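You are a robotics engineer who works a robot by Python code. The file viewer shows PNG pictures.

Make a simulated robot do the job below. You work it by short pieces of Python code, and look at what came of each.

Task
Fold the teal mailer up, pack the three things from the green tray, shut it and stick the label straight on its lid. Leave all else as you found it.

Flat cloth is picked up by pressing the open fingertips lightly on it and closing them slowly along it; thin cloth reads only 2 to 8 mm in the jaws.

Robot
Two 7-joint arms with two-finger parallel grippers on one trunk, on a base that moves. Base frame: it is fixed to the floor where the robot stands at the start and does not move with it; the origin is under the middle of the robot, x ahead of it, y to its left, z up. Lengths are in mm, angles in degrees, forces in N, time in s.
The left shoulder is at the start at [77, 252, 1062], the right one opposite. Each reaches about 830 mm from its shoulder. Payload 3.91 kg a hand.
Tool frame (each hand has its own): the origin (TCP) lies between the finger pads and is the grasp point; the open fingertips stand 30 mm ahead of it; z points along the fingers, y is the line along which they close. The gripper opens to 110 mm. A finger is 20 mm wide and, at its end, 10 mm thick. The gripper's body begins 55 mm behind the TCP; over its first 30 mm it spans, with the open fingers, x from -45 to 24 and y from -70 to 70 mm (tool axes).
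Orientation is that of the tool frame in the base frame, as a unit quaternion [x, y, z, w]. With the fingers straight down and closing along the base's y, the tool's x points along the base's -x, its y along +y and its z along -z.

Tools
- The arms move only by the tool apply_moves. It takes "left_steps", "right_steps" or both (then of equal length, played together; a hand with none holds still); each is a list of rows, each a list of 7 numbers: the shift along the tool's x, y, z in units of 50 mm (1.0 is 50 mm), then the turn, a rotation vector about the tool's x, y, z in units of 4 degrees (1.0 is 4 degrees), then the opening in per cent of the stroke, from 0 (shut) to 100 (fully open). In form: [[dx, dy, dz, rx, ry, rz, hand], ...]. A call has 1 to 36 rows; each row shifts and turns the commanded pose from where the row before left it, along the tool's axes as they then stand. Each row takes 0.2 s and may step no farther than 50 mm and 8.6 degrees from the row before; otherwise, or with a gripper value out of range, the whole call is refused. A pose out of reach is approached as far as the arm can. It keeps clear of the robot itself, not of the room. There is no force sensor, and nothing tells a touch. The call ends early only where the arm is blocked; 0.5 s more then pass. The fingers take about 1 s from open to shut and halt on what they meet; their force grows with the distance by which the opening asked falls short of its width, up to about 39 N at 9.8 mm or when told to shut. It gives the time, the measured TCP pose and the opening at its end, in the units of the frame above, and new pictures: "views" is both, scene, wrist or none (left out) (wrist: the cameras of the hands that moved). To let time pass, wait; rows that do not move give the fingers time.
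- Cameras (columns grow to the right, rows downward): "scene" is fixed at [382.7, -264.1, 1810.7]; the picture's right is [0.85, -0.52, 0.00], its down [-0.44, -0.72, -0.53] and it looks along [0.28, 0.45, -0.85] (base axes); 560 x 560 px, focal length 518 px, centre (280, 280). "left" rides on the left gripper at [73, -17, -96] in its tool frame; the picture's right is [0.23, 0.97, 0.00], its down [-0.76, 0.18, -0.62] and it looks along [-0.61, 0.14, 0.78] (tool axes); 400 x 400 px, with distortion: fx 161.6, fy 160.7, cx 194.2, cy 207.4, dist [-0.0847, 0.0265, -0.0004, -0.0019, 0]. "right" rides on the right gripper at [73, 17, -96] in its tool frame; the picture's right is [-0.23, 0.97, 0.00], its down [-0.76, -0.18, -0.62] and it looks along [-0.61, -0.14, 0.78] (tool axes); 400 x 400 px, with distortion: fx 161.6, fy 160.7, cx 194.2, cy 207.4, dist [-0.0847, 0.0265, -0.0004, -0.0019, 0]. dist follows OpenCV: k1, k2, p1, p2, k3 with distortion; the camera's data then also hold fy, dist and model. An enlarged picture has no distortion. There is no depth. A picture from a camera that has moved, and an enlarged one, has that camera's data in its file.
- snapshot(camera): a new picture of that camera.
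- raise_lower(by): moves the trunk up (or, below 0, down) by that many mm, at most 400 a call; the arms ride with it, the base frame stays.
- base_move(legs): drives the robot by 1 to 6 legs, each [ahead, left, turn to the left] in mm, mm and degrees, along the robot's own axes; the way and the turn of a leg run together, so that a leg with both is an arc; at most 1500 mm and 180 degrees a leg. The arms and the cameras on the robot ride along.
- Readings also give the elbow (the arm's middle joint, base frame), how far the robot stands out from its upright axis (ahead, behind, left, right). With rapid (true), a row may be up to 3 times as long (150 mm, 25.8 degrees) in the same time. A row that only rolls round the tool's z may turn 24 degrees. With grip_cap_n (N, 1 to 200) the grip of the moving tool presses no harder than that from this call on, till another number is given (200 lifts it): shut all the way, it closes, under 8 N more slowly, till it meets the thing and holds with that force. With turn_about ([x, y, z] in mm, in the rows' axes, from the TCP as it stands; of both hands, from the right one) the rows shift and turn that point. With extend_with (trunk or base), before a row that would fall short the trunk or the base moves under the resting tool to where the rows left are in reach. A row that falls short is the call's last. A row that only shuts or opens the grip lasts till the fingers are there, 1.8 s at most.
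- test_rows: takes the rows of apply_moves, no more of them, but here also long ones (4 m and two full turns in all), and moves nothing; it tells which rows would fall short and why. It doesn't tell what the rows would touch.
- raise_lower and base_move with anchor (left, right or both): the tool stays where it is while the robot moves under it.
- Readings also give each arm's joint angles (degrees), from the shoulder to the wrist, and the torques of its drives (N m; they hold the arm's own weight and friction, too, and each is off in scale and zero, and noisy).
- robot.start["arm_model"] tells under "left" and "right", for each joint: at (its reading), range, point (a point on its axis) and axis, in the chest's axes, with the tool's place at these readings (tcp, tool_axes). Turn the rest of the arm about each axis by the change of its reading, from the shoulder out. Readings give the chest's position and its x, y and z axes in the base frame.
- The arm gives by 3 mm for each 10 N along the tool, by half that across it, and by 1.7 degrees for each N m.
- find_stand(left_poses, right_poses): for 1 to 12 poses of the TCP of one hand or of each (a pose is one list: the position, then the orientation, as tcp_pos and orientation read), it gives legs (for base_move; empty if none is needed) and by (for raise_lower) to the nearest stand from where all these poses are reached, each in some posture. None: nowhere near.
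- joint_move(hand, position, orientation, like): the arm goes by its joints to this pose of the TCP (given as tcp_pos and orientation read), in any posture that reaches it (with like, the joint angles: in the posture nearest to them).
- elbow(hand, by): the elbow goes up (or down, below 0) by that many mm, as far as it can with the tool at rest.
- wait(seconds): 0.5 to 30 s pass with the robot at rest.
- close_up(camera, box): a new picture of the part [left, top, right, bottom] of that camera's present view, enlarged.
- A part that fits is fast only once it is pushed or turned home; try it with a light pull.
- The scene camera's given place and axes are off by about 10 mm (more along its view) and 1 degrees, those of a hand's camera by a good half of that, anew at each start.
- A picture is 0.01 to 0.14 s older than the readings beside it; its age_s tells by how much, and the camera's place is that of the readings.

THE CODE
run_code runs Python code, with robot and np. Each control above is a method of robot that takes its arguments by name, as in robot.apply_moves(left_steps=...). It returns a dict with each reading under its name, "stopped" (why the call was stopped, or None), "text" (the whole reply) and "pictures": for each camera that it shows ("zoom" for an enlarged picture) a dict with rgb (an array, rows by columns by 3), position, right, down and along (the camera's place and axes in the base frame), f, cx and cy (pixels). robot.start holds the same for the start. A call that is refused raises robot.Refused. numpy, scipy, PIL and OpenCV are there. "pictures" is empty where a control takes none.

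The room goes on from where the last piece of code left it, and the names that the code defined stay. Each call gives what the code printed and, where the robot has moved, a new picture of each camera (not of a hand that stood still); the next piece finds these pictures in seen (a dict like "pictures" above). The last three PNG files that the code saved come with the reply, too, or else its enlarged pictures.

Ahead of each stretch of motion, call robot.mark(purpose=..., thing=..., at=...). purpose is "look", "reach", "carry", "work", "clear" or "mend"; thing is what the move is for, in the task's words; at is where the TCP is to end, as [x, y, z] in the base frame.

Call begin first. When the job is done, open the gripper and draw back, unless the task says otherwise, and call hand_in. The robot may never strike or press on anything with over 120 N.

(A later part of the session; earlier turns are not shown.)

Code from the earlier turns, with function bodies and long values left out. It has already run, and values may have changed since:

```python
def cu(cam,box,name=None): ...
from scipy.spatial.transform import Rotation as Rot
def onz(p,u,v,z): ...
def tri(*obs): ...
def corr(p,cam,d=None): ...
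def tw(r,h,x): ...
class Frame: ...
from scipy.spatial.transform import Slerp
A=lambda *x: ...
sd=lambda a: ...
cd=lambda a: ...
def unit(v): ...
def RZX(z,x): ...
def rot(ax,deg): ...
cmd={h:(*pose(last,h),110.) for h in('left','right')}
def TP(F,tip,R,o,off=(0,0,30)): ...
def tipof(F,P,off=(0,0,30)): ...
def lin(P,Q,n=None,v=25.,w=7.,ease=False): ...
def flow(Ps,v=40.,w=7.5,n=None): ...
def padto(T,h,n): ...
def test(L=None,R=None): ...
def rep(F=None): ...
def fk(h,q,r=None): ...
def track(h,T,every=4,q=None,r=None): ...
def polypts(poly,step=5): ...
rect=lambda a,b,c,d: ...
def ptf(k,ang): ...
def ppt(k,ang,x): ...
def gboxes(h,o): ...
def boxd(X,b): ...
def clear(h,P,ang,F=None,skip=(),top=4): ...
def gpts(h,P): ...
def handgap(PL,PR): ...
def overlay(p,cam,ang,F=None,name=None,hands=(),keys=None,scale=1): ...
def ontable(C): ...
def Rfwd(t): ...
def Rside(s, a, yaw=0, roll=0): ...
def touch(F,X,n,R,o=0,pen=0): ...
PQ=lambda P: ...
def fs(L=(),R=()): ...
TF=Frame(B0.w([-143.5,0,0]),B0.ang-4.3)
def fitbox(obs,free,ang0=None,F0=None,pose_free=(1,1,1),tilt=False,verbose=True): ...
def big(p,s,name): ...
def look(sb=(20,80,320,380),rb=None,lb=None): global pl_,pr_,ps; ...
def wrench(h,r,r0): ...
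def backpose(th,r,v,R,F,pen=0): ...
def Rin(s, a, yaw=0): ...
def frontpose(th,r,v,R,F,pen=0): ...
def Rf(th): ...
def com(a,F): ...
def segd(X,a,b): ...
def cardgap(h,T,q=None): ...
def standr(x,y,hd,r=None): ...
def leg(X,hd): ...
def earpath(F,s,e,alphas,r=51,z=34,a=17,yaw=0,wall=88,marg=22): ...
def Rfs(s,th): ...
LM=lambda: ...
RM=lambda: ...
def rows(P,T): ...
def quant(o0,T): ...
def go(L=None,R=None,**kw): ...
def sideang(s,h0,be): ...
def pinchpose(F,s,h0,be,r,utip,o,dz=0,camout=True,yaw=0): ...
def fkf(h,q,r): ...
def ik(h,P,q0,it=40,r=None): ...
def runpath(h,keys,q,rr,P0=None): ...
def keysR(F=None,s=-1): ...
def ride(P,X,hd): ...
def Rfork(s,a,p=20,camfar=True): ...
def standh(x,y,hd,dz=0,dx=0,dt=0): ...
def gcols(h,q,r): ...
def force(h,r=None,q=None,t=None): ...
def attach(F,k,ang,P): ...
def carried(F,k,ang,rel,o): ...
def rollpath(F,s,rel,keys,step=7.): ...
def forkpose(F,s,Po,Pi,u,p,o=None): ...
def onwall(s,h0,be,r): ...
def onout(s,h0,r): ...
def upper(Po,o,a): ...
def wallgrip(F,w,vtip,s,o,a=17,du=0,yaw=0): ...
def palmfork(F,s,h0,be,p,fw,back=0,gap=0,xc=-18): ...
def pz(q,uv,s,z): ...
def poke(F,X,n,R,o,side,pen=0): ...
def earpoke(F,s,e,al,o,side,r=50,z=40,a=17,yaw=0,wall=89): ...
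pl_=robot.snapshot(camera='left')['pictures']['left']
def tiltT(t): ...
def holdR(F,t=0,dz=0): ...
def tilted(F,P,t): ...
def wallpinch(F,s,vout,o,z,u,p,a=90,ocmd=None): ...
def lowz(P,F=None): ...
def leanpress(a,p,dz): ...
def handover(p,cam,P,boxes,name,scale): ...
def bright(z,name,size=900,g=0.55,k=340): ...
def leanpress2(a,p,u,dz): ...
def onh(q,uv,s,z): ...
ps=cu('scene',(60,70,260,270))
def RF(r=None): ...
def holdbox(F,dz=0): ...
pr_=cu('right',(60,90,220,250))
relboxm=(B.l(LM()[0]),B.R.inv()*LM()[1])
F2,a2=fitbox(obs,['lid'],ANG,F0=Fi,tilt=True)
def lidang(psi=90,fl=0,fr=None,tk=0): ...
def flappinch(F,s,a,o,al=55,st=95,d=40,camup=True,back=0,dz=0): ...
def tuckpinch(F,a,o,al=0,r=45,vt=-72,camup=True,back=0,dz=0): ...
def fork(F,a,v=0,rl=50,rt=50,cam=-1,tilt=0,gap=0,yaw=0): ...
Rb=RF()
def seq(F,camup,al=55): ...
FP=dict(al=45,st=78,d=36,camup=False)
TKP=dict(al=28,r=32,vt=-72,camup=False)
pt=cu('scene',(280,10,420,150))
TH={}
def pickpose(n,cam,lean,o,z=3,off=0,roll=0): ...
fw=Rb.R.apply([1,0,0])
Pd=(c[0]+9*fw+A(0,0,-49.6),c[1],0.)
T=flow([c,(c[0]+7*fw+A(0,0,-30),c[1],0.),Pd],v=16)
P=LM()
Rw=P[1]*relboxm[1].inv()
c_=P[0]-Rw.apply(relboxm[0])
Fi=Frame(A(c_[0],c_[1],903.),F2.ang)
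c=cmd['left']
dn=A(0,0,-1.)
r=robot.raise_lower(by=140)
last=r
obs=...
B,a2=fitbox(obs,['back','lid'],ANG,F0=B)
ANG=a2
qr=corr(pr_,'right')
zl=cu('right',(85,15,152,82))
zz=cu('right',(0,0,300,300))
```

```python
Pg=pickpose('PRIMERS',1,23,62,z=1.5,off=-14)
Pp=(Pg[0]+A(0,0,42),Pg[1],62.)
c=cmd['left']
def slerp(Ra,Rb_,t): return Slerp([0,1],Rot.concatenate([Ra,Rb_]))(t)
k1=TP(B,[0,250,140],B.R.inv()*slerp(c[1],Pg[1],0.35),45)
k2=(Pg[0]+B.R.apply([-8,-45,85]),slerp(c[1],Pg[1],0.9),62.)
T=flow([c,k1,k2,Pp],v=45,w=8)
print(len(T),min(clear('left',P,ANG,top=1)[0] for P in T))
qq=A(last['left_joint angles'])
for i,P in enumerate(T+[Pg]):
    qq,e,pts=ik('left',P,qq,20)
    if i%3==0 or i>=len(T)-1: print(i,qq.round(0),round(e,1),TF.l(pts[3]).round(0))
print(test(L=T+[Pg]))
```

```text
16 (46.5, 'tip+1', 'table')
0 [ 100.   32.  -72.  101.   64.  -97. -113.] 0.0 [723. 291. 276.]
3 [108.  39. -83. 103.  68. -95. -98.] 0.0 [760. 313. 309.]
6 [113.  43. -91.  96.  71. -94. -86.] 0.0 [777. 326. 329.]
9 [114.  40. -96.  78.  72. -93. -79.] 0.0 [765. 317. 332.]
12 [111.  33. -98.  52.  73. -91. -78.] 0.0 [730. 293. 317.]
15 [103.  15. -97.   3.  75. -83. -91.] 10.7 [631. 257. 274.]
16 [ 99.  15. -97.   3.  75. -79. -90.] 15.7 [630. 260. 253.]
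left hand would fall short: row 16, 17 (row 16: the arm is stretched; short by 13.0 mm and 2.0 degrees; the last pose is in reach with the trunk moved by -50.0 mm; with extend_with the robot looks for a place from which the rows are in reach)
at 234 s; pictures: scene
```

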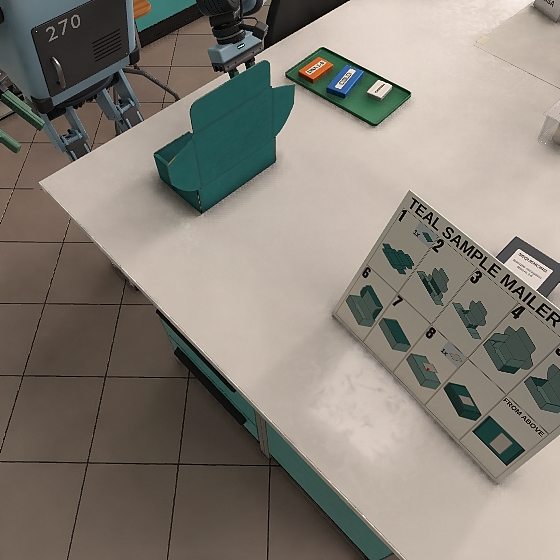

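```python
x0,y0,h0=last['robot x, y, heading'];qL=A(last['left_joint angles']);qR=A(last['right_joint angles'])
for st in(30,45,60):
    X=A(x0,y0,0)+st*A(cd(h0),sd(h0),0);rr=standr(X[0],X[1],h0);print('step',st)
    for n,lean,off in(('PRIMERS',23,-14),('COLD',13,-11),('DNA',13,0)):
        qq,e,pts=ik('left',pickpose(n,1,lean,62,1.5,off),A([110,40,-95,70,75,-90,-70]),60,rr);print(' ',n,qq.round(0),round(e,1),TF.l(pts[3]).round(0))
    aa=[lidang(90,0,tk=55),lidang(90,48,tk=55),lidang(90,96,tk=55),lidang(68,96,tk=55),lidang(46,96,tk=55)]
    L=[flappinch(B,1,a,0,**FP) for a in aa];R=[flappinch(B,-1,a,0,**FP) for a in aa]
    P0=ride(cmd['left'],X,h0);w,o=runpath('left',[TP(B,[0,200,150],rot([0,0,1],60)*Rfork(1,90,0),0)]+L,qL,rr,P0);print('  L',round(w,1),[x.tolist() for x in o[1::2]])
    T_=[tuckpinch(B,lidang(90,tk=t),0,**TKP) for t in(0,55,110)]
    w,o=runpath('right',T_+R,qR,rr,ride(cmd['right'],X,h0));print('  R',round(w,1),[x.tolist() for x in o[:4]+o[-1:]])
```

```text
step 30
  PRIMERS [101.  31. -98.  35.  74. -84. -74.] 0.0 [719. 259. 267.]
  COLD [101.  53. -95.  76.  78. -87. -52.] 0.0 [820. 339. 279.]
  DNA [102.  69. -98. 105.  74. -85. -51.] 0.0 [870. 417. 288.]
  L 0.0 [[99, 34, -72, 64, 118, -78, -65], [105, 31, -87, 112, 44, -89, 85], [90, 30, -110, 121, -25, -101, 110]]
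  R 0.0 [[92, 26, -48, 68, 112, -78, -53], [74, 38, -43, 102, 92, -46, -81], [49, 26, -25, 101, 105, -34, -163], [87, 30, -48, 69, 99, -86, -57], [75, 28, -94, 119, -33, -98, 96]]
step 45
  PRIMERS [101.  36. -98.  45.  73. -85. -69.] 0.0 [745. 259. 271.]
  COLD [101.  56. -96.  81.  78. -87. -50.] 0.0 [830. 336. 280.]
  DNA [102.  71. -98. 108.  74. -86. -50.] 0.0 [875. 414. 289.]
  L 0.0 [[99, 37, -72, 69, 118, -76, -63], [105, 31, -87, 115, 44, -91, 87], [90, 30, -111, 124, -26, -103, 109]]
  R 0.0 [[91, 28, -48, 73, 112, -76, -50], [73, 40, -43, 105, 90, -45, -79], [48, 29, -27, 105, 105, -32, -162], [86, 33, -49, 74, 100, -85, -54], [76, 28, -96, 122, -33, -102, 97]]
step 60
  PRIMERS [102.  40. -99.  53.  73. -86. -65.] 0.0 [765. 257. 274.]
  COLD [101.  58. -96.  85.  78. -87. -49.] 0.0 [839. 332. 282.]
  DNA [102.  74. -99. 111.  73. -86. -49.] 0.0 [880. 411. 290.]
  L 0.0 [[98, 40, -73, 74, 119, -75, -61], [105, 32, -86, 118, 44, -93, 89], [90, 29, -113, 126, -26, -106, 110]]
  R 0.0 [[89, 30, -48, 78, 112, -75, -48], [72, 42, -43, 109, 89, -44, -76], [47, 32, -28, 108, 105, -29, -160], [84, 35, -49, 79, 101, -84, -52], [78, 27, -100, 124, -33, -105, 98]]
at 234 s; pictures: none, as the robot has not moved
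```

```python
fw=A(cd(h0),sd(h0),0)
Pp0=(Pp[0]-35*fw,Pp[1],62.)
k2=(Pg[0]+B.R.apply([-38,-50,85]),slerp(c[1],Pg[1],0.88),62.)
T=flow([c,k1,k2,Pp0],v=45,w=8);print(test(L=T))
robot.mark(purpose='reach',thing='PRIMERS box in the green tray',at=[float(x) for x in Pg[0]])
r=go(L=T)
if not r['stopped']:
    r=robot.base_move(legs=[[35,0,0]]);last=r;print(r['stopped'],r['robot x, y, heading'],r['text'][-60:])
    cmd['left']=(*LM()[:2],62.);cmd['right']=(*RM()[:2],50.);rep()
look(sb=(260,0,440,180),lb=(0,0,400,400))
print(TF.l(A(last['left_elbow'])),TF.R.inv().apply(Pg[0]-LM()[0]))
```

```text
every row is in reach
left tip [ 53.2 485.3  46.8] err [ 0.1  1.1 -0.6] rot [-0.  -0.3  0.1] open 62.0 J [ 95  34 -70  42  51 -96 -76] elb [-239.  400.  252.]
right tip [  -9.  -356.2  327.9] err [-0.8  0.3  0.4] rot [ 0.1 -0.2  0.1] open 49.8 J [  84   70  -34  115   77  -72 -161] elb [-378. -574.  280.]
t 237.5 chest [570.0, 1122.9, 1217.7]
None [571.3, 1106.6, -75.1]  -0.3058], [0.9668, 0.2554, 0.0], [0.0781, -0.2957, 0.9521]]
left tip [ 86.8 486.2  48.7] err [0. 0. 0.] rot [0. 0. 0.] open 62.0 J [ 95  34 -70  43  51 -97 -76] elb [-204.  404.  254.]
right tip [  25.1 -355.9  329.1] err [0. 0. 0.] rot [0. 0. 0.] open 49.8 J [  84   70  -34  115   77  -72 -161] elb [-344. -574.  278.]
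t 238.9 chest [579.8, 1090.1, 1216.9]
[737.31 263.55 254.5 ] [ -1.08  -1.4  -43.28]
at 239 s; pictures: scene, right, left, a.png, c.png
```

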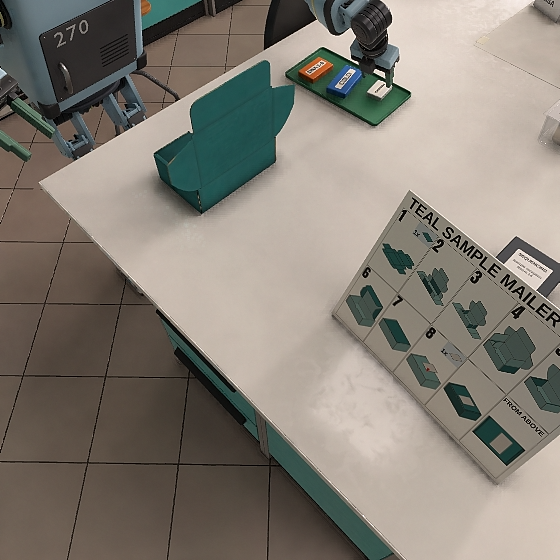

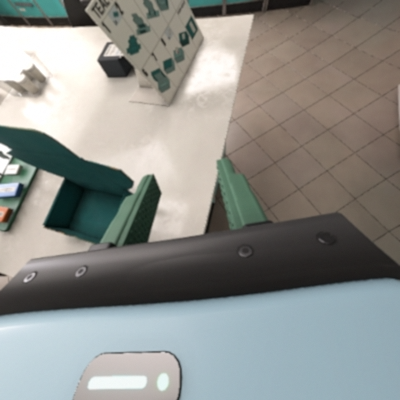

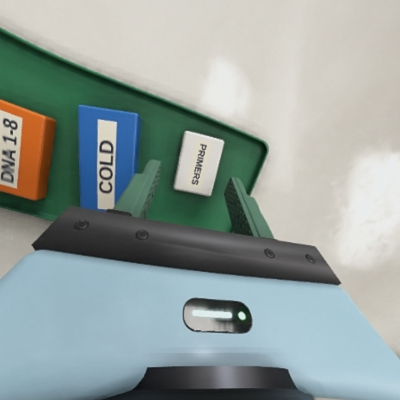

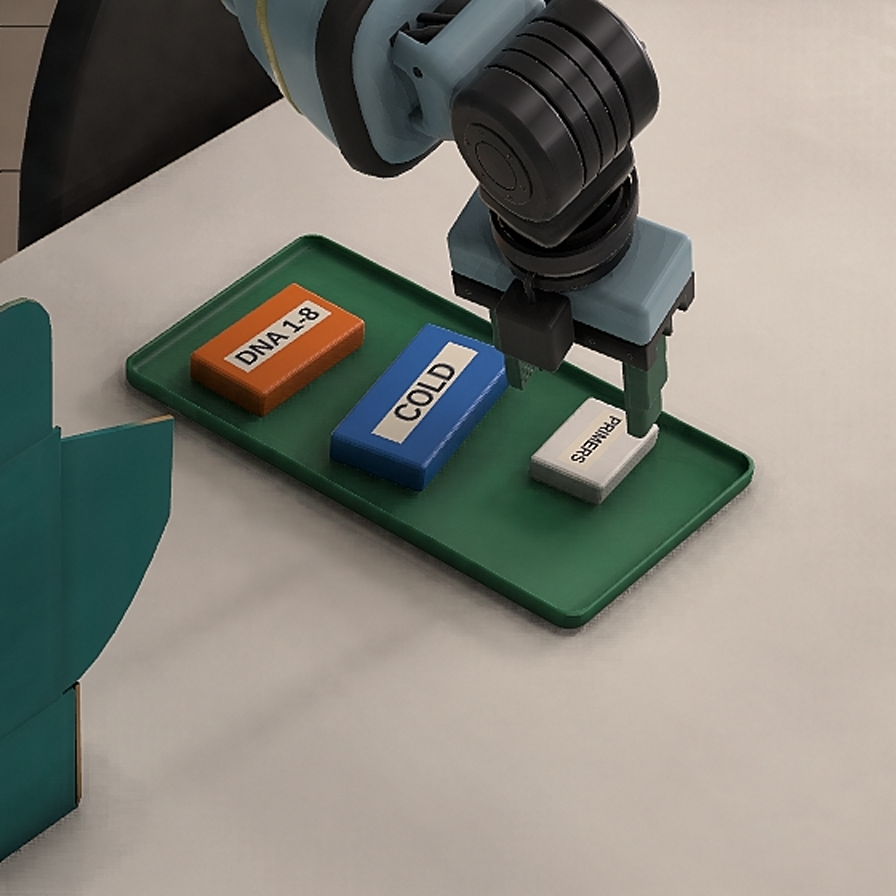

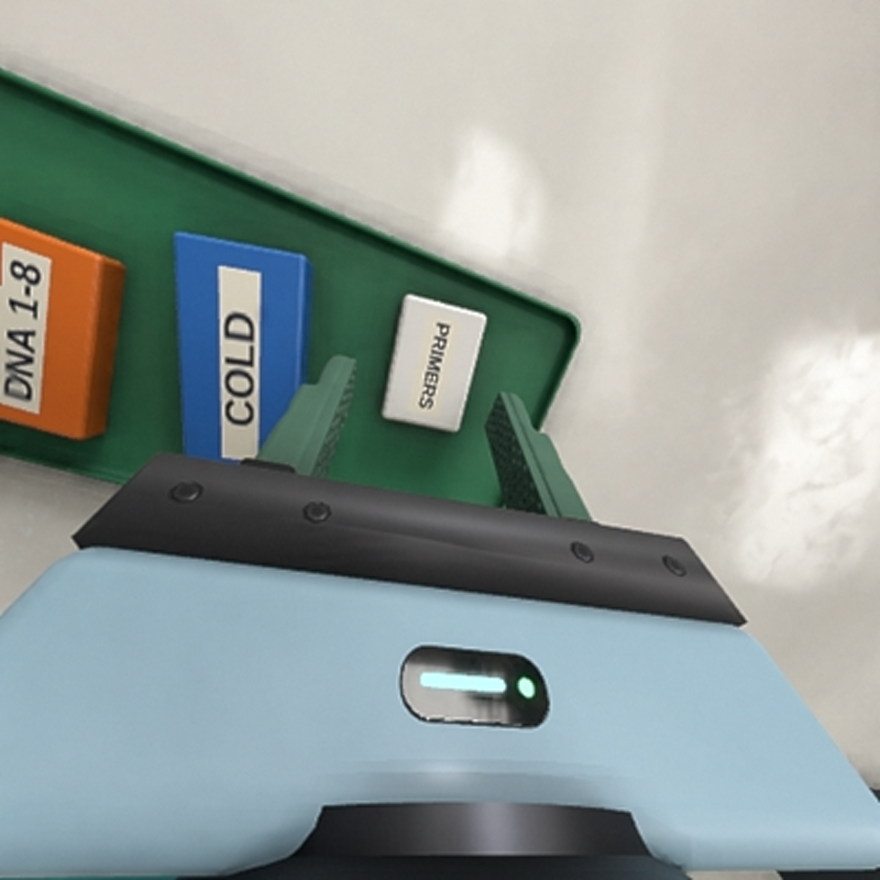

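```python
qs=corr(pt,'scene');ql=corr(pl_,'left')
pairs={'P near-left':((623,592),(384,417)),'P far-left':((712,501),(406,293)),'P far-right':((810,542),(488,311)),'P near-right':((726,634),(460,432)),
'C far-left':((477,395),(175,232)),'C far-right':((605,442),(307,254)),'D far-right':((384,393),(105,256)),'D near-right':((236,497),(87,440)),'tray far-right':((946,598),(580,320))}
for n,(a,b) in pairs.items():
    X,e=tri((qs,a[0]/1.8,a[1]/1.8),(ql,b[0]/2.2,b[1]/2.2));print(n,TF.l(X).round(1),e)
Xb,e=tri((qs,382/1.8,425/1.8),(ql,125/2.2,263/2.2));print('D far-right bottom',TF.l(Xb).round(1),e)
Xb,e=tri((qs,236/1.8,530/1.8),(ql,107/2.2,432/2.2));print('D near-right bottom',TF.l(Xb).round(1),e)
overlay(pl_,'left',ANG,B,'b.png',scale=2.2,hands=[('left',Pg)],keys=['base'])
overlay(ps,'scene',ANG,B,'a.png',scale=1.6,hands=[('left',LM())],keys=['base'])
```

```text
P near-left [799.4 -10.8  10.6] [1.3, 1.3]
P far-left [863.3   1.1  11.2] [0.7, 0.7]
P far-right [872.  -41.   11.2] [1.7, 1.7]
P near-right [807.4 -54.2  11.8] [1.6, 1.6]
C far-left [844.1 104.9  14.7] [0.5, 0.5]
C far-right [859.3  51.   13.3] [1.3, 1.3]
D far-right [822.1 132.8  11.9] [1.3, 1.3]
D near-right [732.4 126.2  14.1] [1.4, 1.4]
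tray far-right [890.2 -92.9   5.2] [1.9, 1.9]
D far-right bottom [822.1 133.1  -1.8] [0.6, 0.6]
D near-right bottom [733.2 126.7  -0.5] [0.7, 0.7]
at 239 s; pictures: b.png, a.png
```

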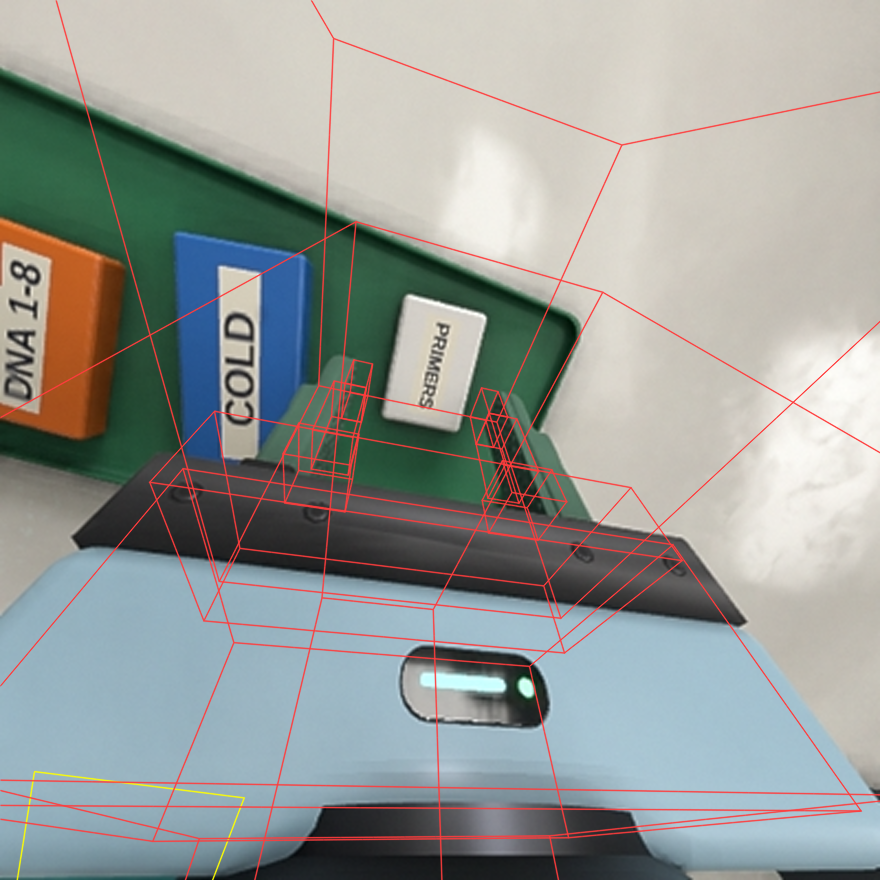

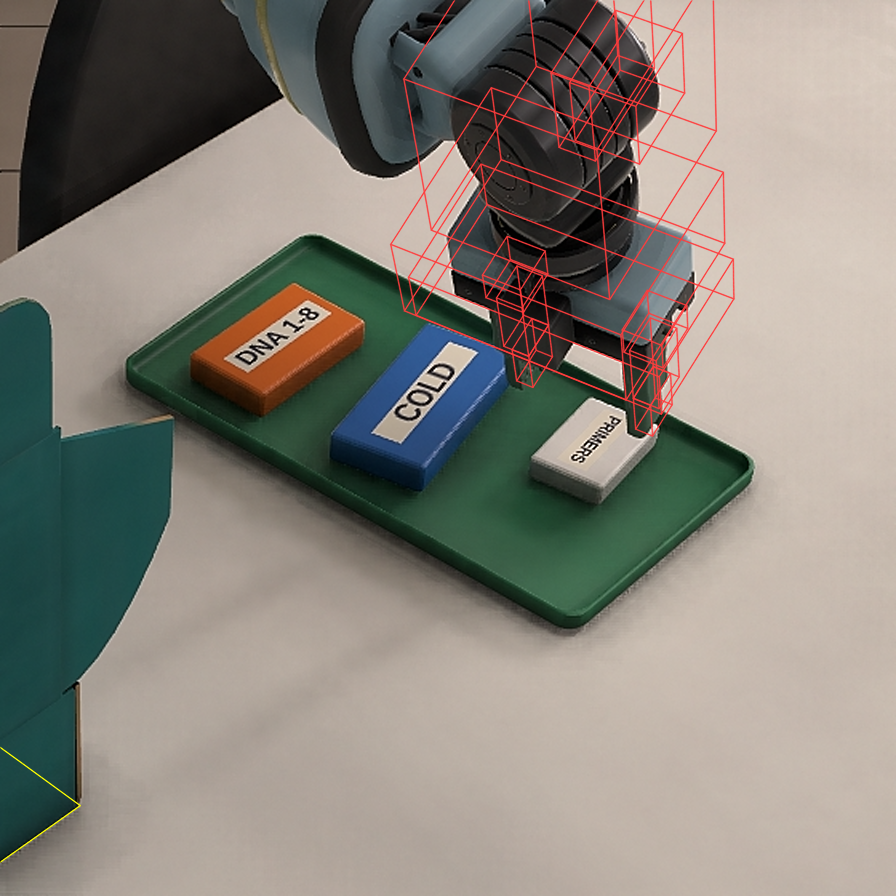

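```python
TH['PRIMERS']['c']=A(836.2,-27.0,11.2);TH['PRIMERS']['a']=11.0
Pg=pickpose('PRIMERS',1,23,58,z=1.0,off=-14)
c=cmd['left']
T=flow([c,(Pg[0]+A(0,0,18),Pg[1],58.),Pg],v=18)
T+=[(Pg[0],Pg[1],36.),(Pg[0],Pg[1],36.)]
r=go(L=T);print(force('left'))
look(sb=(320,30,420,130),lb=(100,80,300,280))
```

```text
left tip [ 92.  485.2   5.5] err [ 1.7 -0.8  0.6] rot [0.  0.  0.2] open 43.8 J [ 92  30 -70  35  50 -91 -77] elb [-200.  384.  237.]
right tip [  25.5 -355.7  328.9] err [ 0.5  0.2 -0.2] rot [-0.1  0.1  0. ] open 49.8 J [  84   70  -34  115   77  -72 -161] elb [-344. -574.  278.]
t 240.7 chest [578.9, 1089.8, 1217.5]
(array([-2.3,  0.3, -2.6]), array([ 2.37, -0.58, -0.97,  1.35, -0.27,  0.44,  0.24]))
at 241 s; pictures: scene, left, a.png, c.png
```

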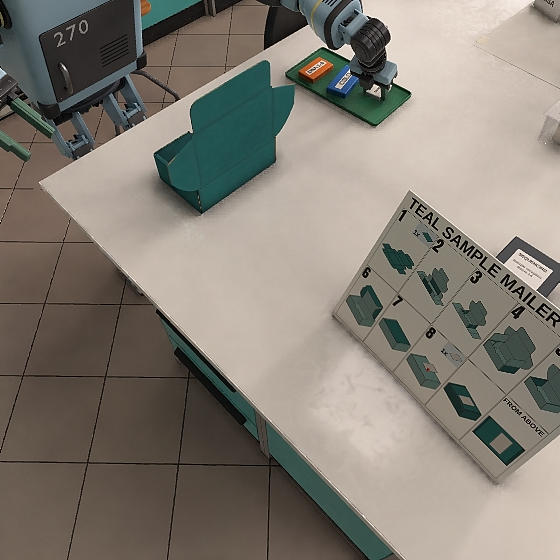

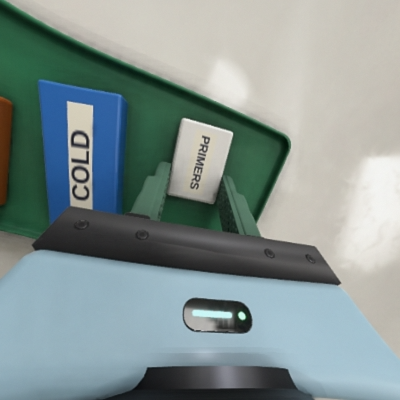

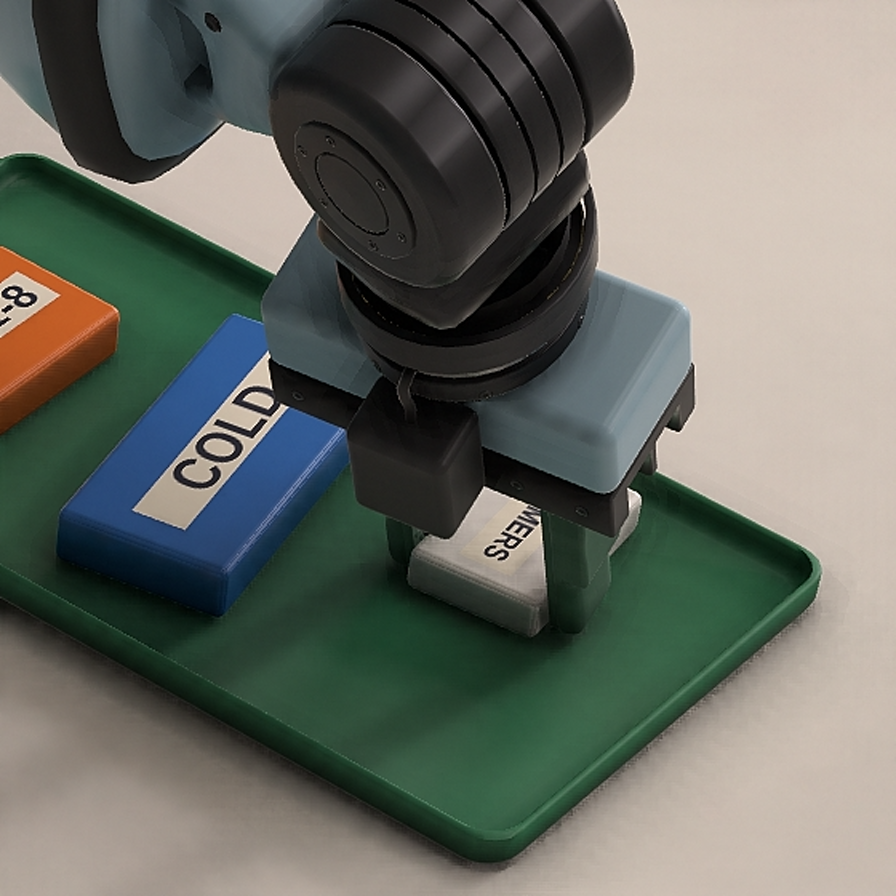

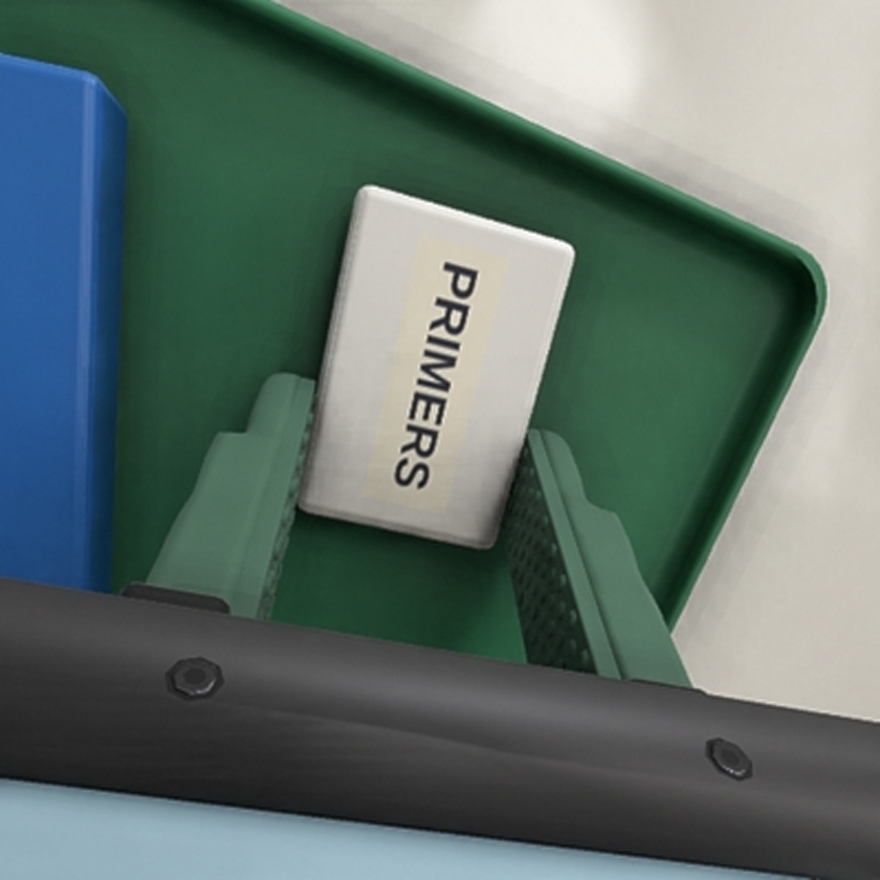

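```python
B0=B;B=Frame(B0.w([1,2.5,0]),B0.ang)
def placepose(u,v,lean,o,z): return TP(B,[u,v,z+10*sd(lean)],Rfork(1,90,lean),o)
Pq=placepose(21,1.5,23,36,1.8);c=cmd['left']
ks=[c,(c[0]+B.R.apply([-2,-3,40]),c[1],36.),TP(B,[35,330,112],B.R.inv()*slerp(c[1],Pq[1],0.42),36),TP(B,[14,150,122],B.R.inv()*slerp(c[1],Pq[1],0.85),36),TP(B,[15,30,105],B.R.inv()*Pq[1],36),(Pq[0]+B.R.apply([-3,1,50]),Pq[1],36.),(Pq[0]+A(0,0,10),Pq[1],36.)]
T=flow(ks,v=44,w=8)+[(Pq[0]+A(0,0,3),Pq[1],36.),Pq]
print(len(T))
for P in T: print(tipof(B,P).round(0),clear('left',(P[0],P[1],44),ANG,top=2,skip=[('tip','base'),('tip','table')]))
print(test(L=T))
```

```text
22
[ 88. 482.  36.] [(60.3, 'fing+1', 'table'), (60.3, 'fing-1', 'table')]
[ 86. 477.  54.] [(78.4, 'fing+1', 'table'), (78.4, 'fing-1', 'table')]
[ 81. 464.  69.] [(93.0, 'fing+1', 'table'), (93.0, 'fing-1', 'table')]
[ 72. 443.  82.] [(106.2, 'fing+1', 'table'), (106.2, 'fing-1', 'table')]
[ 62. 416.  93.] [(111.7, 'body2', 'flL'), (117.4, 'fing+1', 'table')]
[ 51. 385. 102.] [(81.9, 'body2', 'flL'), (101.0, 'wrist', 'flL')]
[ 41. 353. 109.] [(61.8, 'body2', 'flL'), (69.5, 'body', 'flL')]
[ 34. 324. 113.] [(51.0, 'body', 'flL'), (57.4, 'body2', 'flL')]
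[ 29. 295. 115.] [(45.5, 'body', 'flL'), (57.6, 'body2', 'flL')]
[ 25. 266. 118.] [(33.9, 'body', 'flL'), (55.6, 'body2', 'flL')]
[ 22. 236. 120.] [(29.7, 'body', 'flL'), (46.3, 'fing+1', 'flL')]
[ 19. 205. 121.] [(38.2, 'tip+1', 'flL'), (39.1, 'body', 'flL')]
[ 16. 173. 122.] [(42.2, 'tip+1', 'flL'), (45.0, 'tip+1', 'outL')]
[ 13. 138. 122.] [(39.4, 'tip+1', 'inL'), (39.4, 'tip+1', 'spL')]
[ 12.  96. 119.] [(23.3, 'cam', 'tuck'), (36.2, 'tip-1', 'spL')]
[ 14.  56. 112.] [(21.6, 'cam', 'tuck'), (35.4, 'cam', 'lid')]
[ 15.  27. 104.] [(19.7, 'cam', 'tuck'), (27.6, 'cam', 'lid')]
[17.  8. 76.] [(17.5, 'cam', 'lid'), (19.0, 'cam', 'tuck')]
[19.  2. 45.] [(14.0, 'cam', 'lid'), (28.8, 'cam', 'tuck')]
[21.  2. 16.] [(11.3, 'cam', 'lid'), (20.2, 'body2', 'front')]
[21.  2.  9.] [(11.1, 'cam', 'lid'), (13.3, 'body2', 'front')]
[21.  2.  6.] [(10.4, 'body2', 'front'), (11.0, 'cam', 'lid')]
every row is in reach
at 241 s; pictures: scene
```

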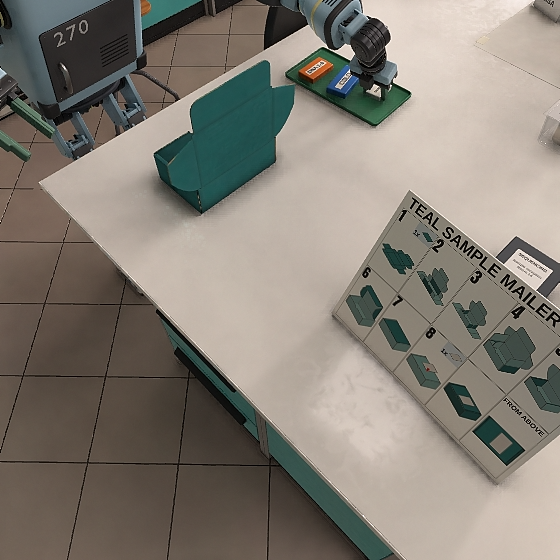

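```python
ks=[c,(c[0]+B.R.apply([-2,-3,40]),c[1],36.),TP(B,[25,330,112],B.R.inv()*slerp(c[1],Pq[1],0.42),36),TP(B,[6,150,122],B.R.inv()*slerp(c[1],Pq[1],0.85),36),TP(B,[12,30,105],B.R.inv()*Pq[1],36),(Pq[0]+B.R.apply([-3,1,50]),Pq[1],36.),(Pq[0]+A(0,0,10),Pq[1],36.)]
T=[(c[0]+A(0,0,10),c[1],36.)]+flow(ks,v=44,w=8)+[(Pq[0]+A(0,0,3),Pq[1],36.),Pq]
robot.mark(purpose='carry',thing='PRIMERS box into the teal mailer',at=[float(x) for x in Pq[0]])
r=go(L=T);print(force('left'))
look(sb=(130,20,430,320),lb=(0,0,400,400))
overlay(pl_,'left',ANG,B,'c.png',scale=2.2,keys=['base','back','inL','inR'])
```

```text
left tip [20.6  1.4  4.2] err [-0.5 -0.1 -1.5] rot [-0.1 -0.2  0.2] open 43.8 J [  88   14  -82   90   49  -86 -106] elb [-181.  288.  202.]
right tip [  24.8 -358.2  328.9] err [ 0.8  0.2 -0.2] rot [-0.1  0.1  0. ] open 49.8 J [  85   70  -34  115   77  -73 -161] elb [-342. -580.  279.]
t 246.3 chest [580.2, 1088.8, 1216.0]
(array([ 2.9, -2.3, -6. ]), array([ 3.18,  0.22, -0.38,  1.3 , -0.37, -0.05,  0.19]))
at 246 s; pictures: scene, left, a.png, c.png
```

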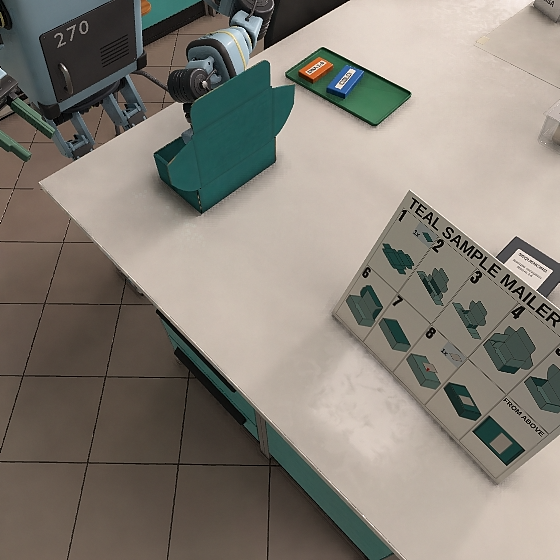

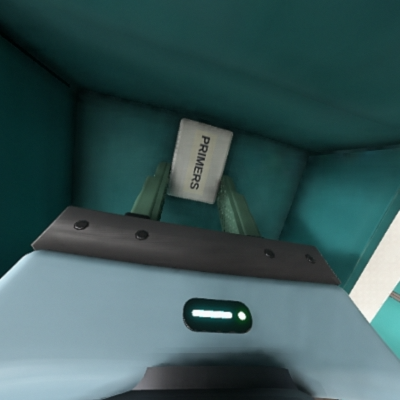

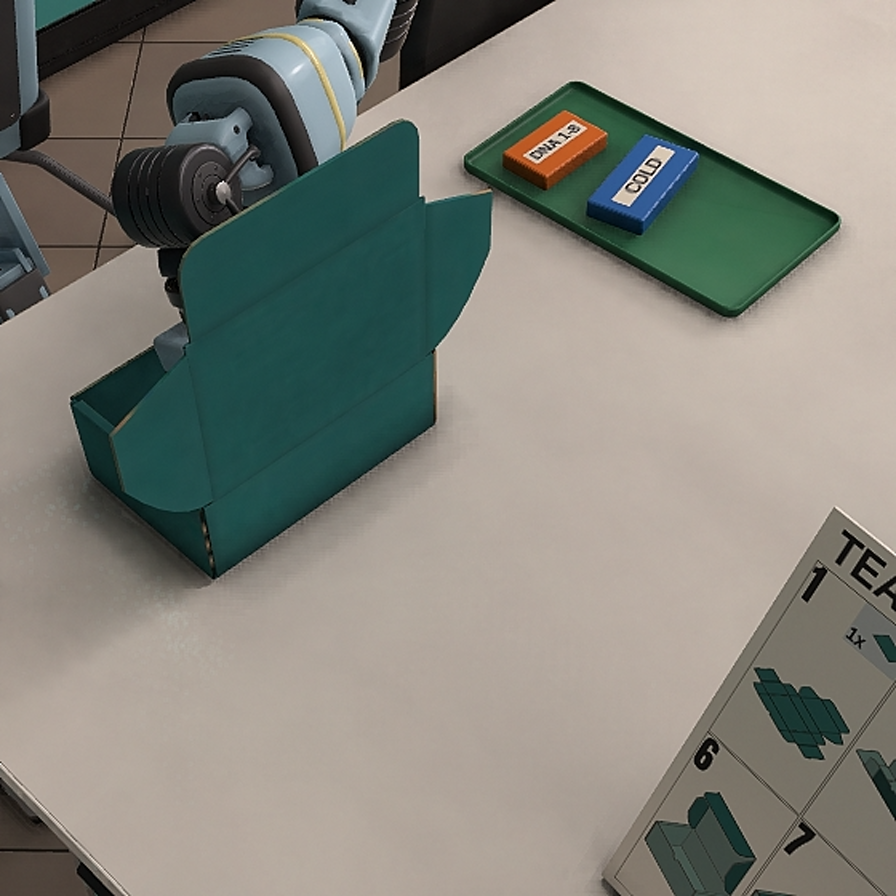

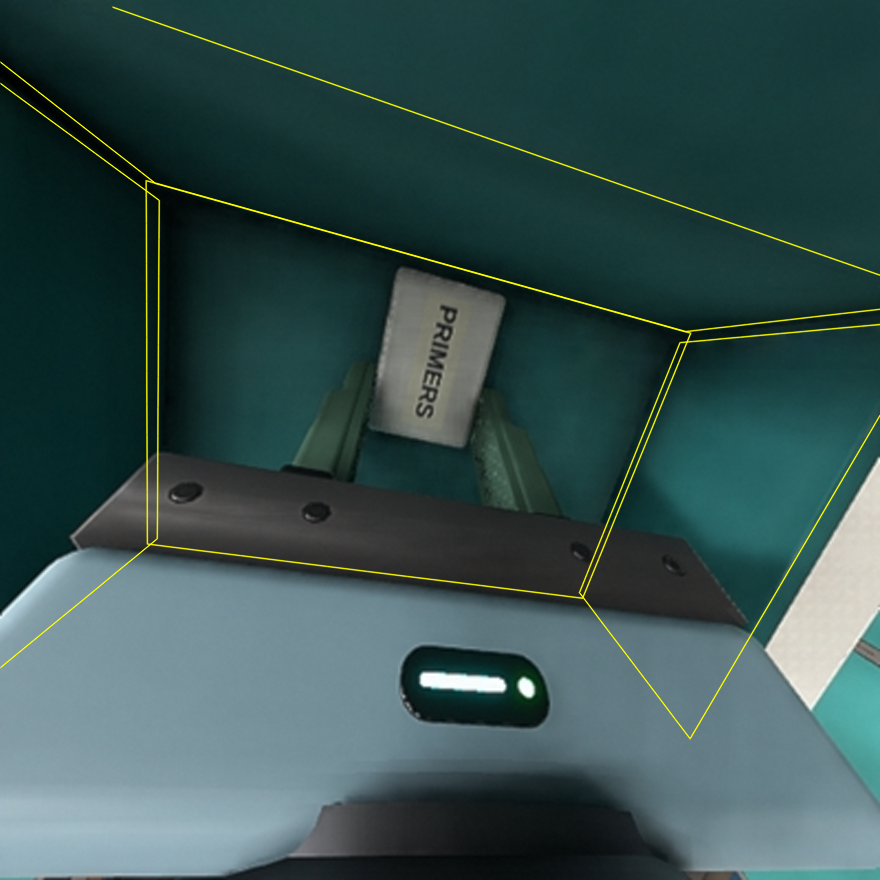

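```python
f=lambda uv,z:TF.l(onz(ql,uv[0]/2.2,uv[1]/2.2,903+z))
a_,b_=f((175,232),14.5),f((307,254),14.5);print(a_,b_);TH['COLD']['a']=15.0;TH['COLD']['c']=(a_+b_)/2-57*A(cd(15),sd(15),0);print(TH['COLD']['c'])
a_,b_=f((105,256),13.5),f((87,440),13.5);print(a_,b_);TH['DNA']['a']=3.5;TH['DNA']['c']=(a_+b_)/2+26.5*A(-sd(3.5),cd(3.5),0);print(TH['DNA']['c'])
def outpath(c,Pg,o):
    t=tipof(B,c);Rc=B.R.inv()*c[1];tg=tipof(B,Pg)
    ks=[(c[0],c[1],o),(c[0]+B.R.apply([-3,0,50]),c[1],o),TP(B,[min(t[0],8)-4,t[1]+(10 if t[1]>30 else 25),108],Rc,o),TP(B,[min(t[0],4),165,122],B.R.inv()*slerp(c[1],Pg[1],0.17),o),
        TP(B,[(tg[0]+min(t[0],4))/2,(tg[1]+165)/2+15,110],B.R.inv()*slerp(c[1],Pg[1],0.62),Pg[2]),(Pg[0]+B.R.apply([0,-6,52]),Pg[1],Pg[2]),(Pg[0]+A(0,0,12),Pg[1],Pg[2])]
    return flow(ks,v=44,w=8)+[(Pg[0]+A(0,0,4),Pg[1],Pg[2]),Pg]
c=cmd['left'];Pg=pickpose('COLD',1,13,74,z=2.5,off=-11)
T=outpath(c,Pg,56.)
print(len(T),min(clear('left',P,ANG,top=1,skip=[('tip','base'),('tip','table')])[0] for P in T),test(L=T))
robot.mark(purpose='clear',thing='PRIMERS box',at=[float(x) for x in c[0]+A(0,0,100)])
r=go(L=[(c[0],c[1],56.)])
robot.mark(purpose='reach',thing='COLD pack in the green tray',at=[float(x) for x in Pg[0]])
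r=go(L=T+[(Pg[0],Pg[1],49.)]*2);print(force('left'),TF.l(A(last['left_elbow'])))
look(sb=(250,0,420,170),lb=(0,0,400,400))
```

```text
[844.18 104.47  14.5 ] [859.7   49.48  14.5 ]
[796.88  62.22  14.5 ]
[822.36 130.08  13.5 ] [732.78 124.85  13.5 ]
[775.95 153.91  13.5 ]
23 (13.0, 'cam', 'lid') every row is in reach
left tip [20.7  1.3  4.2] err [-0.4 -0.2 -1.5] rot [-0.  -0.2  0.2] open 56.0 J [  88   14  -82   90   49  -86 -106] elb [-181.  288.  202.]
right tip [  24.8 -358.1  329. ] err [ 0.8  0.3 -0.1] rot [-0.1  0.1  0. ] open 49.8 J [  85   70  -34  115   77  -73 -161] elb [-342. -580.  279.]
t 246.9 chest [580.2, 1088.9, 1216.0]
left tip [  0.9 446.    3.5] err [ 1.  -2.4 -1.3] rot [ 0.5 -0.  -0.1] open 57.6 J [ 85  52 -69  77  65 -97 -55] elb [-284.  483.  229.]
right tip [  24.8 -358.1  328.9] err [ 0.8  0.3 -0.2] rot [-0.1  0.1  0. ] open 49.8 J [  85   70  -34  115   77  -73 -161] elb [-342. -580.  279.]
t 252.6 chest [580.2, 1088.9, 1216.1]
(array([ 1.5,  1.2, -4.4]), array([ 2.67, -0.  , -0.9 ,  1.3 , -0.24, -0.12,  0.19])) [818.3  343.62 229.  ]
at 253 s; pictures: scene, left, a.png, c.png
```

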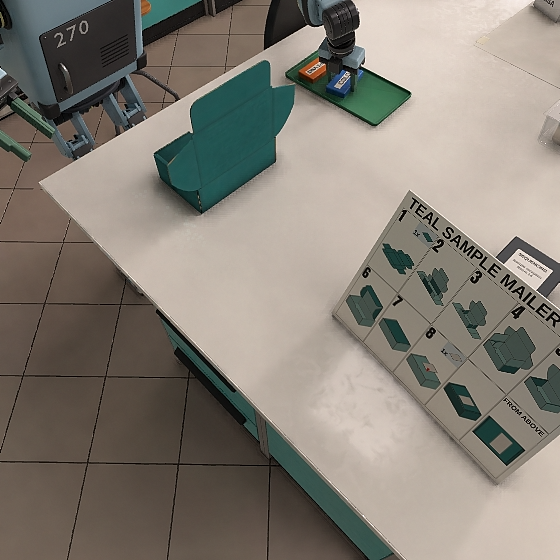

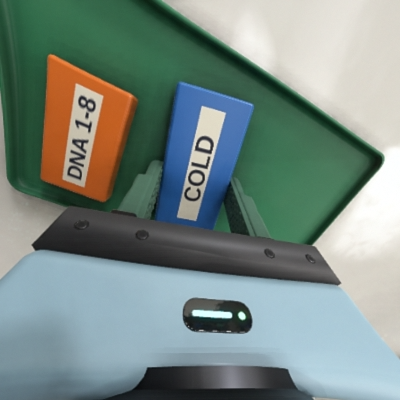

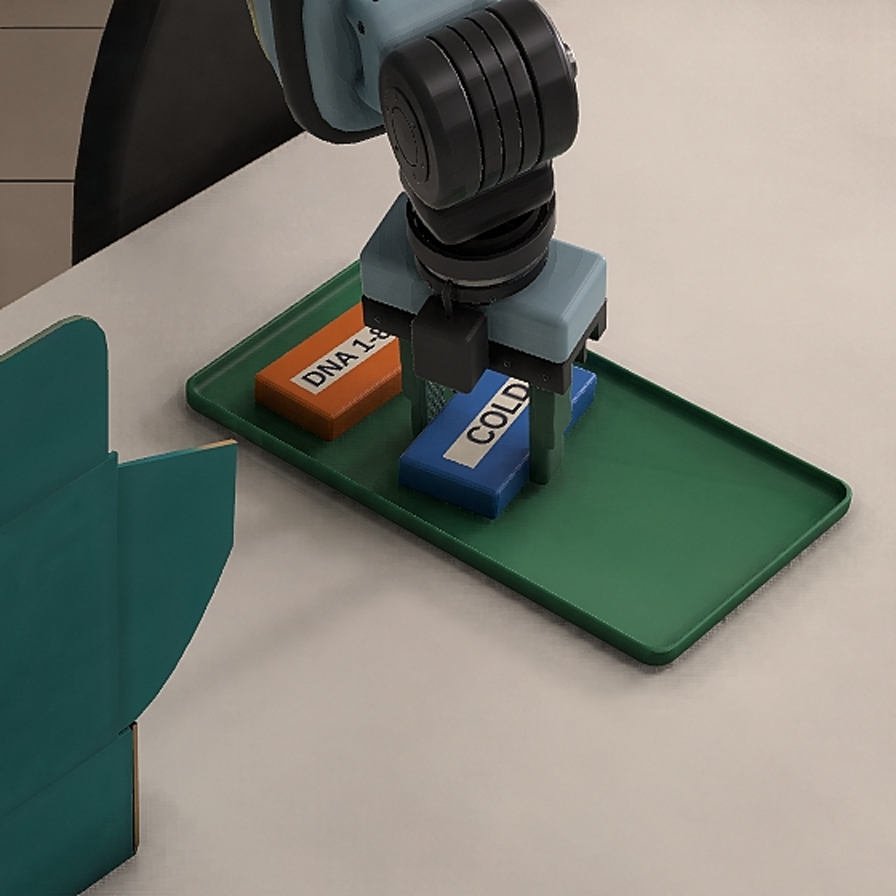

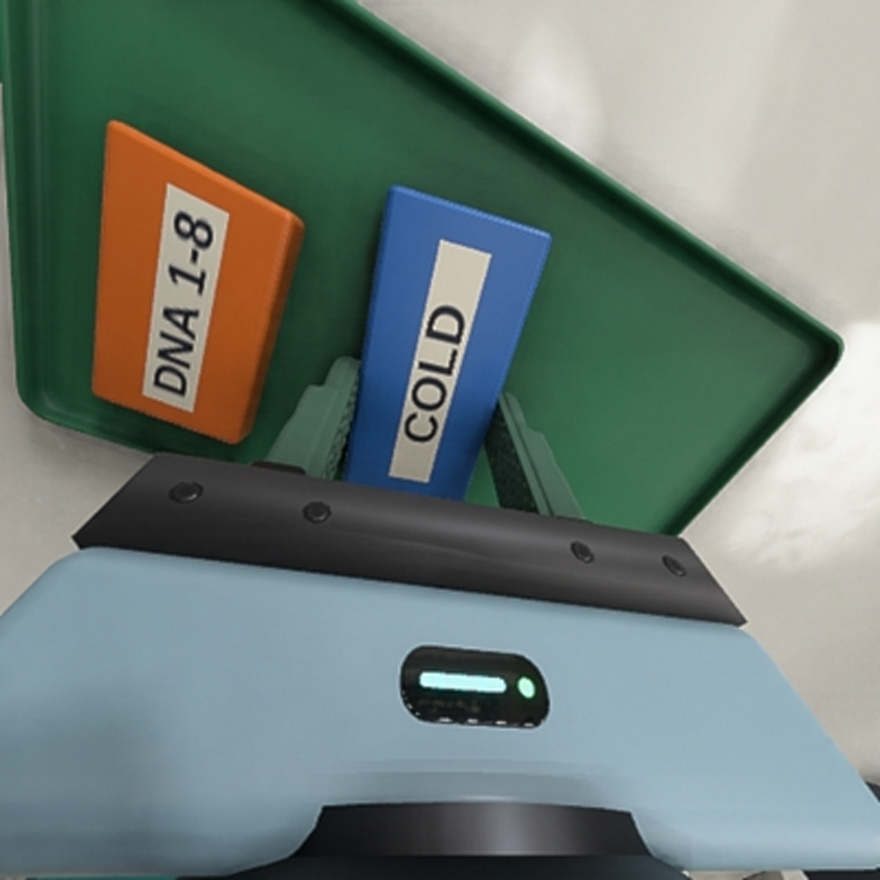

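```python
def inpath(c,Pq,o,um=-8):
    tq=tipof(B,Pq);tc=tipof(B,c);Rq=B.R.inv()*Pq[1]
    ks=[c,(c[0]+B.R.apply([-1,-3,40]),c[1],o),TP(B,[(tc[0]+um)/2-4,(tc[1]+165)/2,110],B.R.inv()*slerp(c[1],Pq[1],0.42),o),TP(B,[um-6,160,122],B.R.inv()*slerp(c[1],Pq[1],0.86),o),TP(B,[tq[0]-1,tq[1]+22,108],Rq,o),(Pq[0]+B.R.apply([0,0,52]),Pq[1],o),(Pq[0]+A(0,0,12),Pq[1],o)]
    return [(c[0]+A(0,0,10),c[1],o)]+flow(ks,v=44,w=8)+[(Pq[0]+A(0,0,4),Pq[1],o),Pq]
c=cmd['left'];Pq=placepose(-14,-56.5,13,49,2.6)
TL_=inpath(c,Pq,49.,um=-14)
for P in TL_[6:]: print(tipof(B,P).round(0),clear('left',(P[0],P[1],58),ANG,top=2,skip=[('tip','base'),('tip','table')]))
print(clear('left',(Pq[0],Pq[1],66),ANG,top=4,skip=[('tip','base'),('tip','table')]))
cR=cmd['right'];Ppre=tuckpinch(B,lidang(91.5),30,back=75,**TKP)
km=TP(B,[45,-260,315],RZX(unit(A(0.45,0.55,-0.7)),[0.6,-0.75,-0.2]),40)
TR_=flow([cR,km,Ppre],v=30,w=7.5,n=len(TL_));print(len(TL_),len(TR_))
track('right',TR_,every=4)
print(min(handgap(a,b) for a,b in zip(padto(TL_,'left',len(TR_)),TR_)),min(clear('right',P,ANG,top=1)[0] for P in TR_))
print(test(L=TL_,R=TR_))
```

```text
[ -8. 358. 100.] [(95.2, 'body2', 'flL'), (102.5, 'body', 'flL')]
[-10. 329. 106.] [(81.3, 'body', 'flL'), (82.9, 'body2', 'flL')]
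[-11. 304. 110.] [(72.6, 'body', 'flL'), (83.2, 'body2', 'flL')]
[-13. 281. 114.] [(67.1, 'body', 'flL'), (81.3, 'body2', 'flL')]
[-14. 259. 116.] [(56.0, 'body', 'flL'), (75.2, 'body2', 'flL')]
[-16. 237. 119.] [(52.3, 'body', 'flL'), (70.3, 'fing+1', 'flL')]
[-17. 213. 121.] [(59.7, 'body', 'flL'), (68.6, 'tip+1', 'outL')]
[-19. 187. 122.] [(50.3, 'tip+1', 'outL'), (50.3, 'tip+1', 'spL')]
[-20. 158. 122.] [(41.3, 'tip+1', 'outL'), (41.3, 'tip+1', 'spL')]
[-21. 120. 121.] [(44.6, 'cam', 'tuck'), (45.8, 'tip+1', 'inL')]
[-19.  74. 120.] [(31.3, 'cam', 'tuck'), (39.0, 'tip-1', 'inL')]
[-18.  29. 117.] [(29.2, 'cam', 'tuck'), (36.6, 'cam', 'lid')]
[-16.  -9. 113.] [(27.1, 'cam', 'tuck'), (32.7, 'cam', 'lid')]
[-15. -35. 108.] [(25.8, 'cam', 'tuck'), (29.1, 'cam', 'lid')]
[-14. -52.  80.] [(18.4, 'tip+1', 'inR'), (18.4, 'tip+1', 'spR')]
[-14. -57.  46.] [(9.0, 'fing+1', 'inR'), (9.0, 'fing+1', 'spR')]
[-14. -57.  17.] [(4.5, 'car+1', 'spR'), (4.6, 'car+1', 'inR')]
[-14. -57.   9.] [(3.1, 'body', 'outR'), (3.8, 'body', 'spR')]
[-14. -57.   5.] [(-0.9, 'body', 'outR'), (-0.1, 'body', 'spR')]
[(-0.9, 'body', 'outR'), (-0.1, 'body', 'spR'), (0.0, 'body', 'inR'), (-0.0, 'car+1', 'inR')]
25 25
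r 0 [  86.   69.  -34.  114.   78.  -74. -157.] err 0.0 elbow [-340. -575.  279.] wrist [-142. -419.  458.]
r 4 [  89.   63.  -35.  110.   80.  -83. -137.] err 0.0 elbow [-310. -559.  278.] wrist [-122. -410.  472.]
r 8 [  92.   57.  -36.  104.   84.  -88. -115.] err 0.0 elbow [-280. -539.  276.] wrist [ -95. -399.  479.]
r 12 [ 92.  52. -36.  99.  88. -88. -91.] err 0.0 elbow [-256. -518.  270.] wrist [ -66. -387.  475.]
r 16 [ 93.  44. -36.  89.  95. -90. -73.] err 0.0 elbow [-227. -487.  266.] wrist [ -19. -375.  465.]
r 20 [ 94.  35. -38.  76. 103. -91. -61.] err 0.0 elbow [-197. -445.  260.] wrist [  41. -357.  436.]
r 24 [ 93.  27. -37.  63. 109. -90. -52.] err 0.0 elbow [-177. -403.  251.] wrist [  86. -333.  395.]
(90.5, 'tip+1') (38.9, 'tip-1', 'tuck')
every row is in reach
at 253 s; pictures: scene
```

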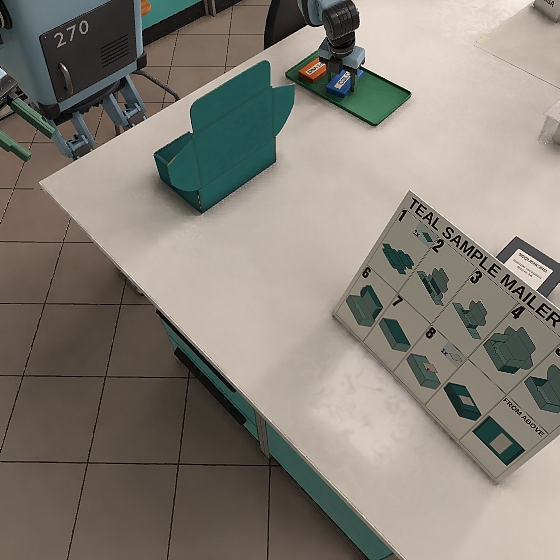

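```python
robot.mark(purpose='carry',thing='COLD pack into the teal mailer',at=[float(x) for x in Pq[0]])
r=go(L=TL_,R=TR_);print(force('left'))
look(sb=(100,20,340,260),rb=(0,0,400,400),lb=(0,0,400,400))
```

```text
left tip [-12.5 -58.1   3.3] err [ 1.3 -1.6 -1.6] rot [-0.1 -0.3  0.3] open 57.6 J [  92    4  -85   82   61  -88 -104] elb [-169.  233.  217.]
right tip [  85.5 -137.6  290.5] err [ 1.8  0.6 -1. ] rot [-0.2 -0.1 -0.2] open 29.5 J [ 92  26 -36  63 108 -90 -52] elb [-177. -398.  253.]
t 258.1 chest [579.2, 1089.8, 1217.8]
(array([ 2.6, -2.1, -3.7]), array([ 1.95, -0.08, -1.16,  1.1 ,  0.04, -0.13,  0.09]))
at 258 s; pictures: scene, right, left, a.png, b.png, c.png
```

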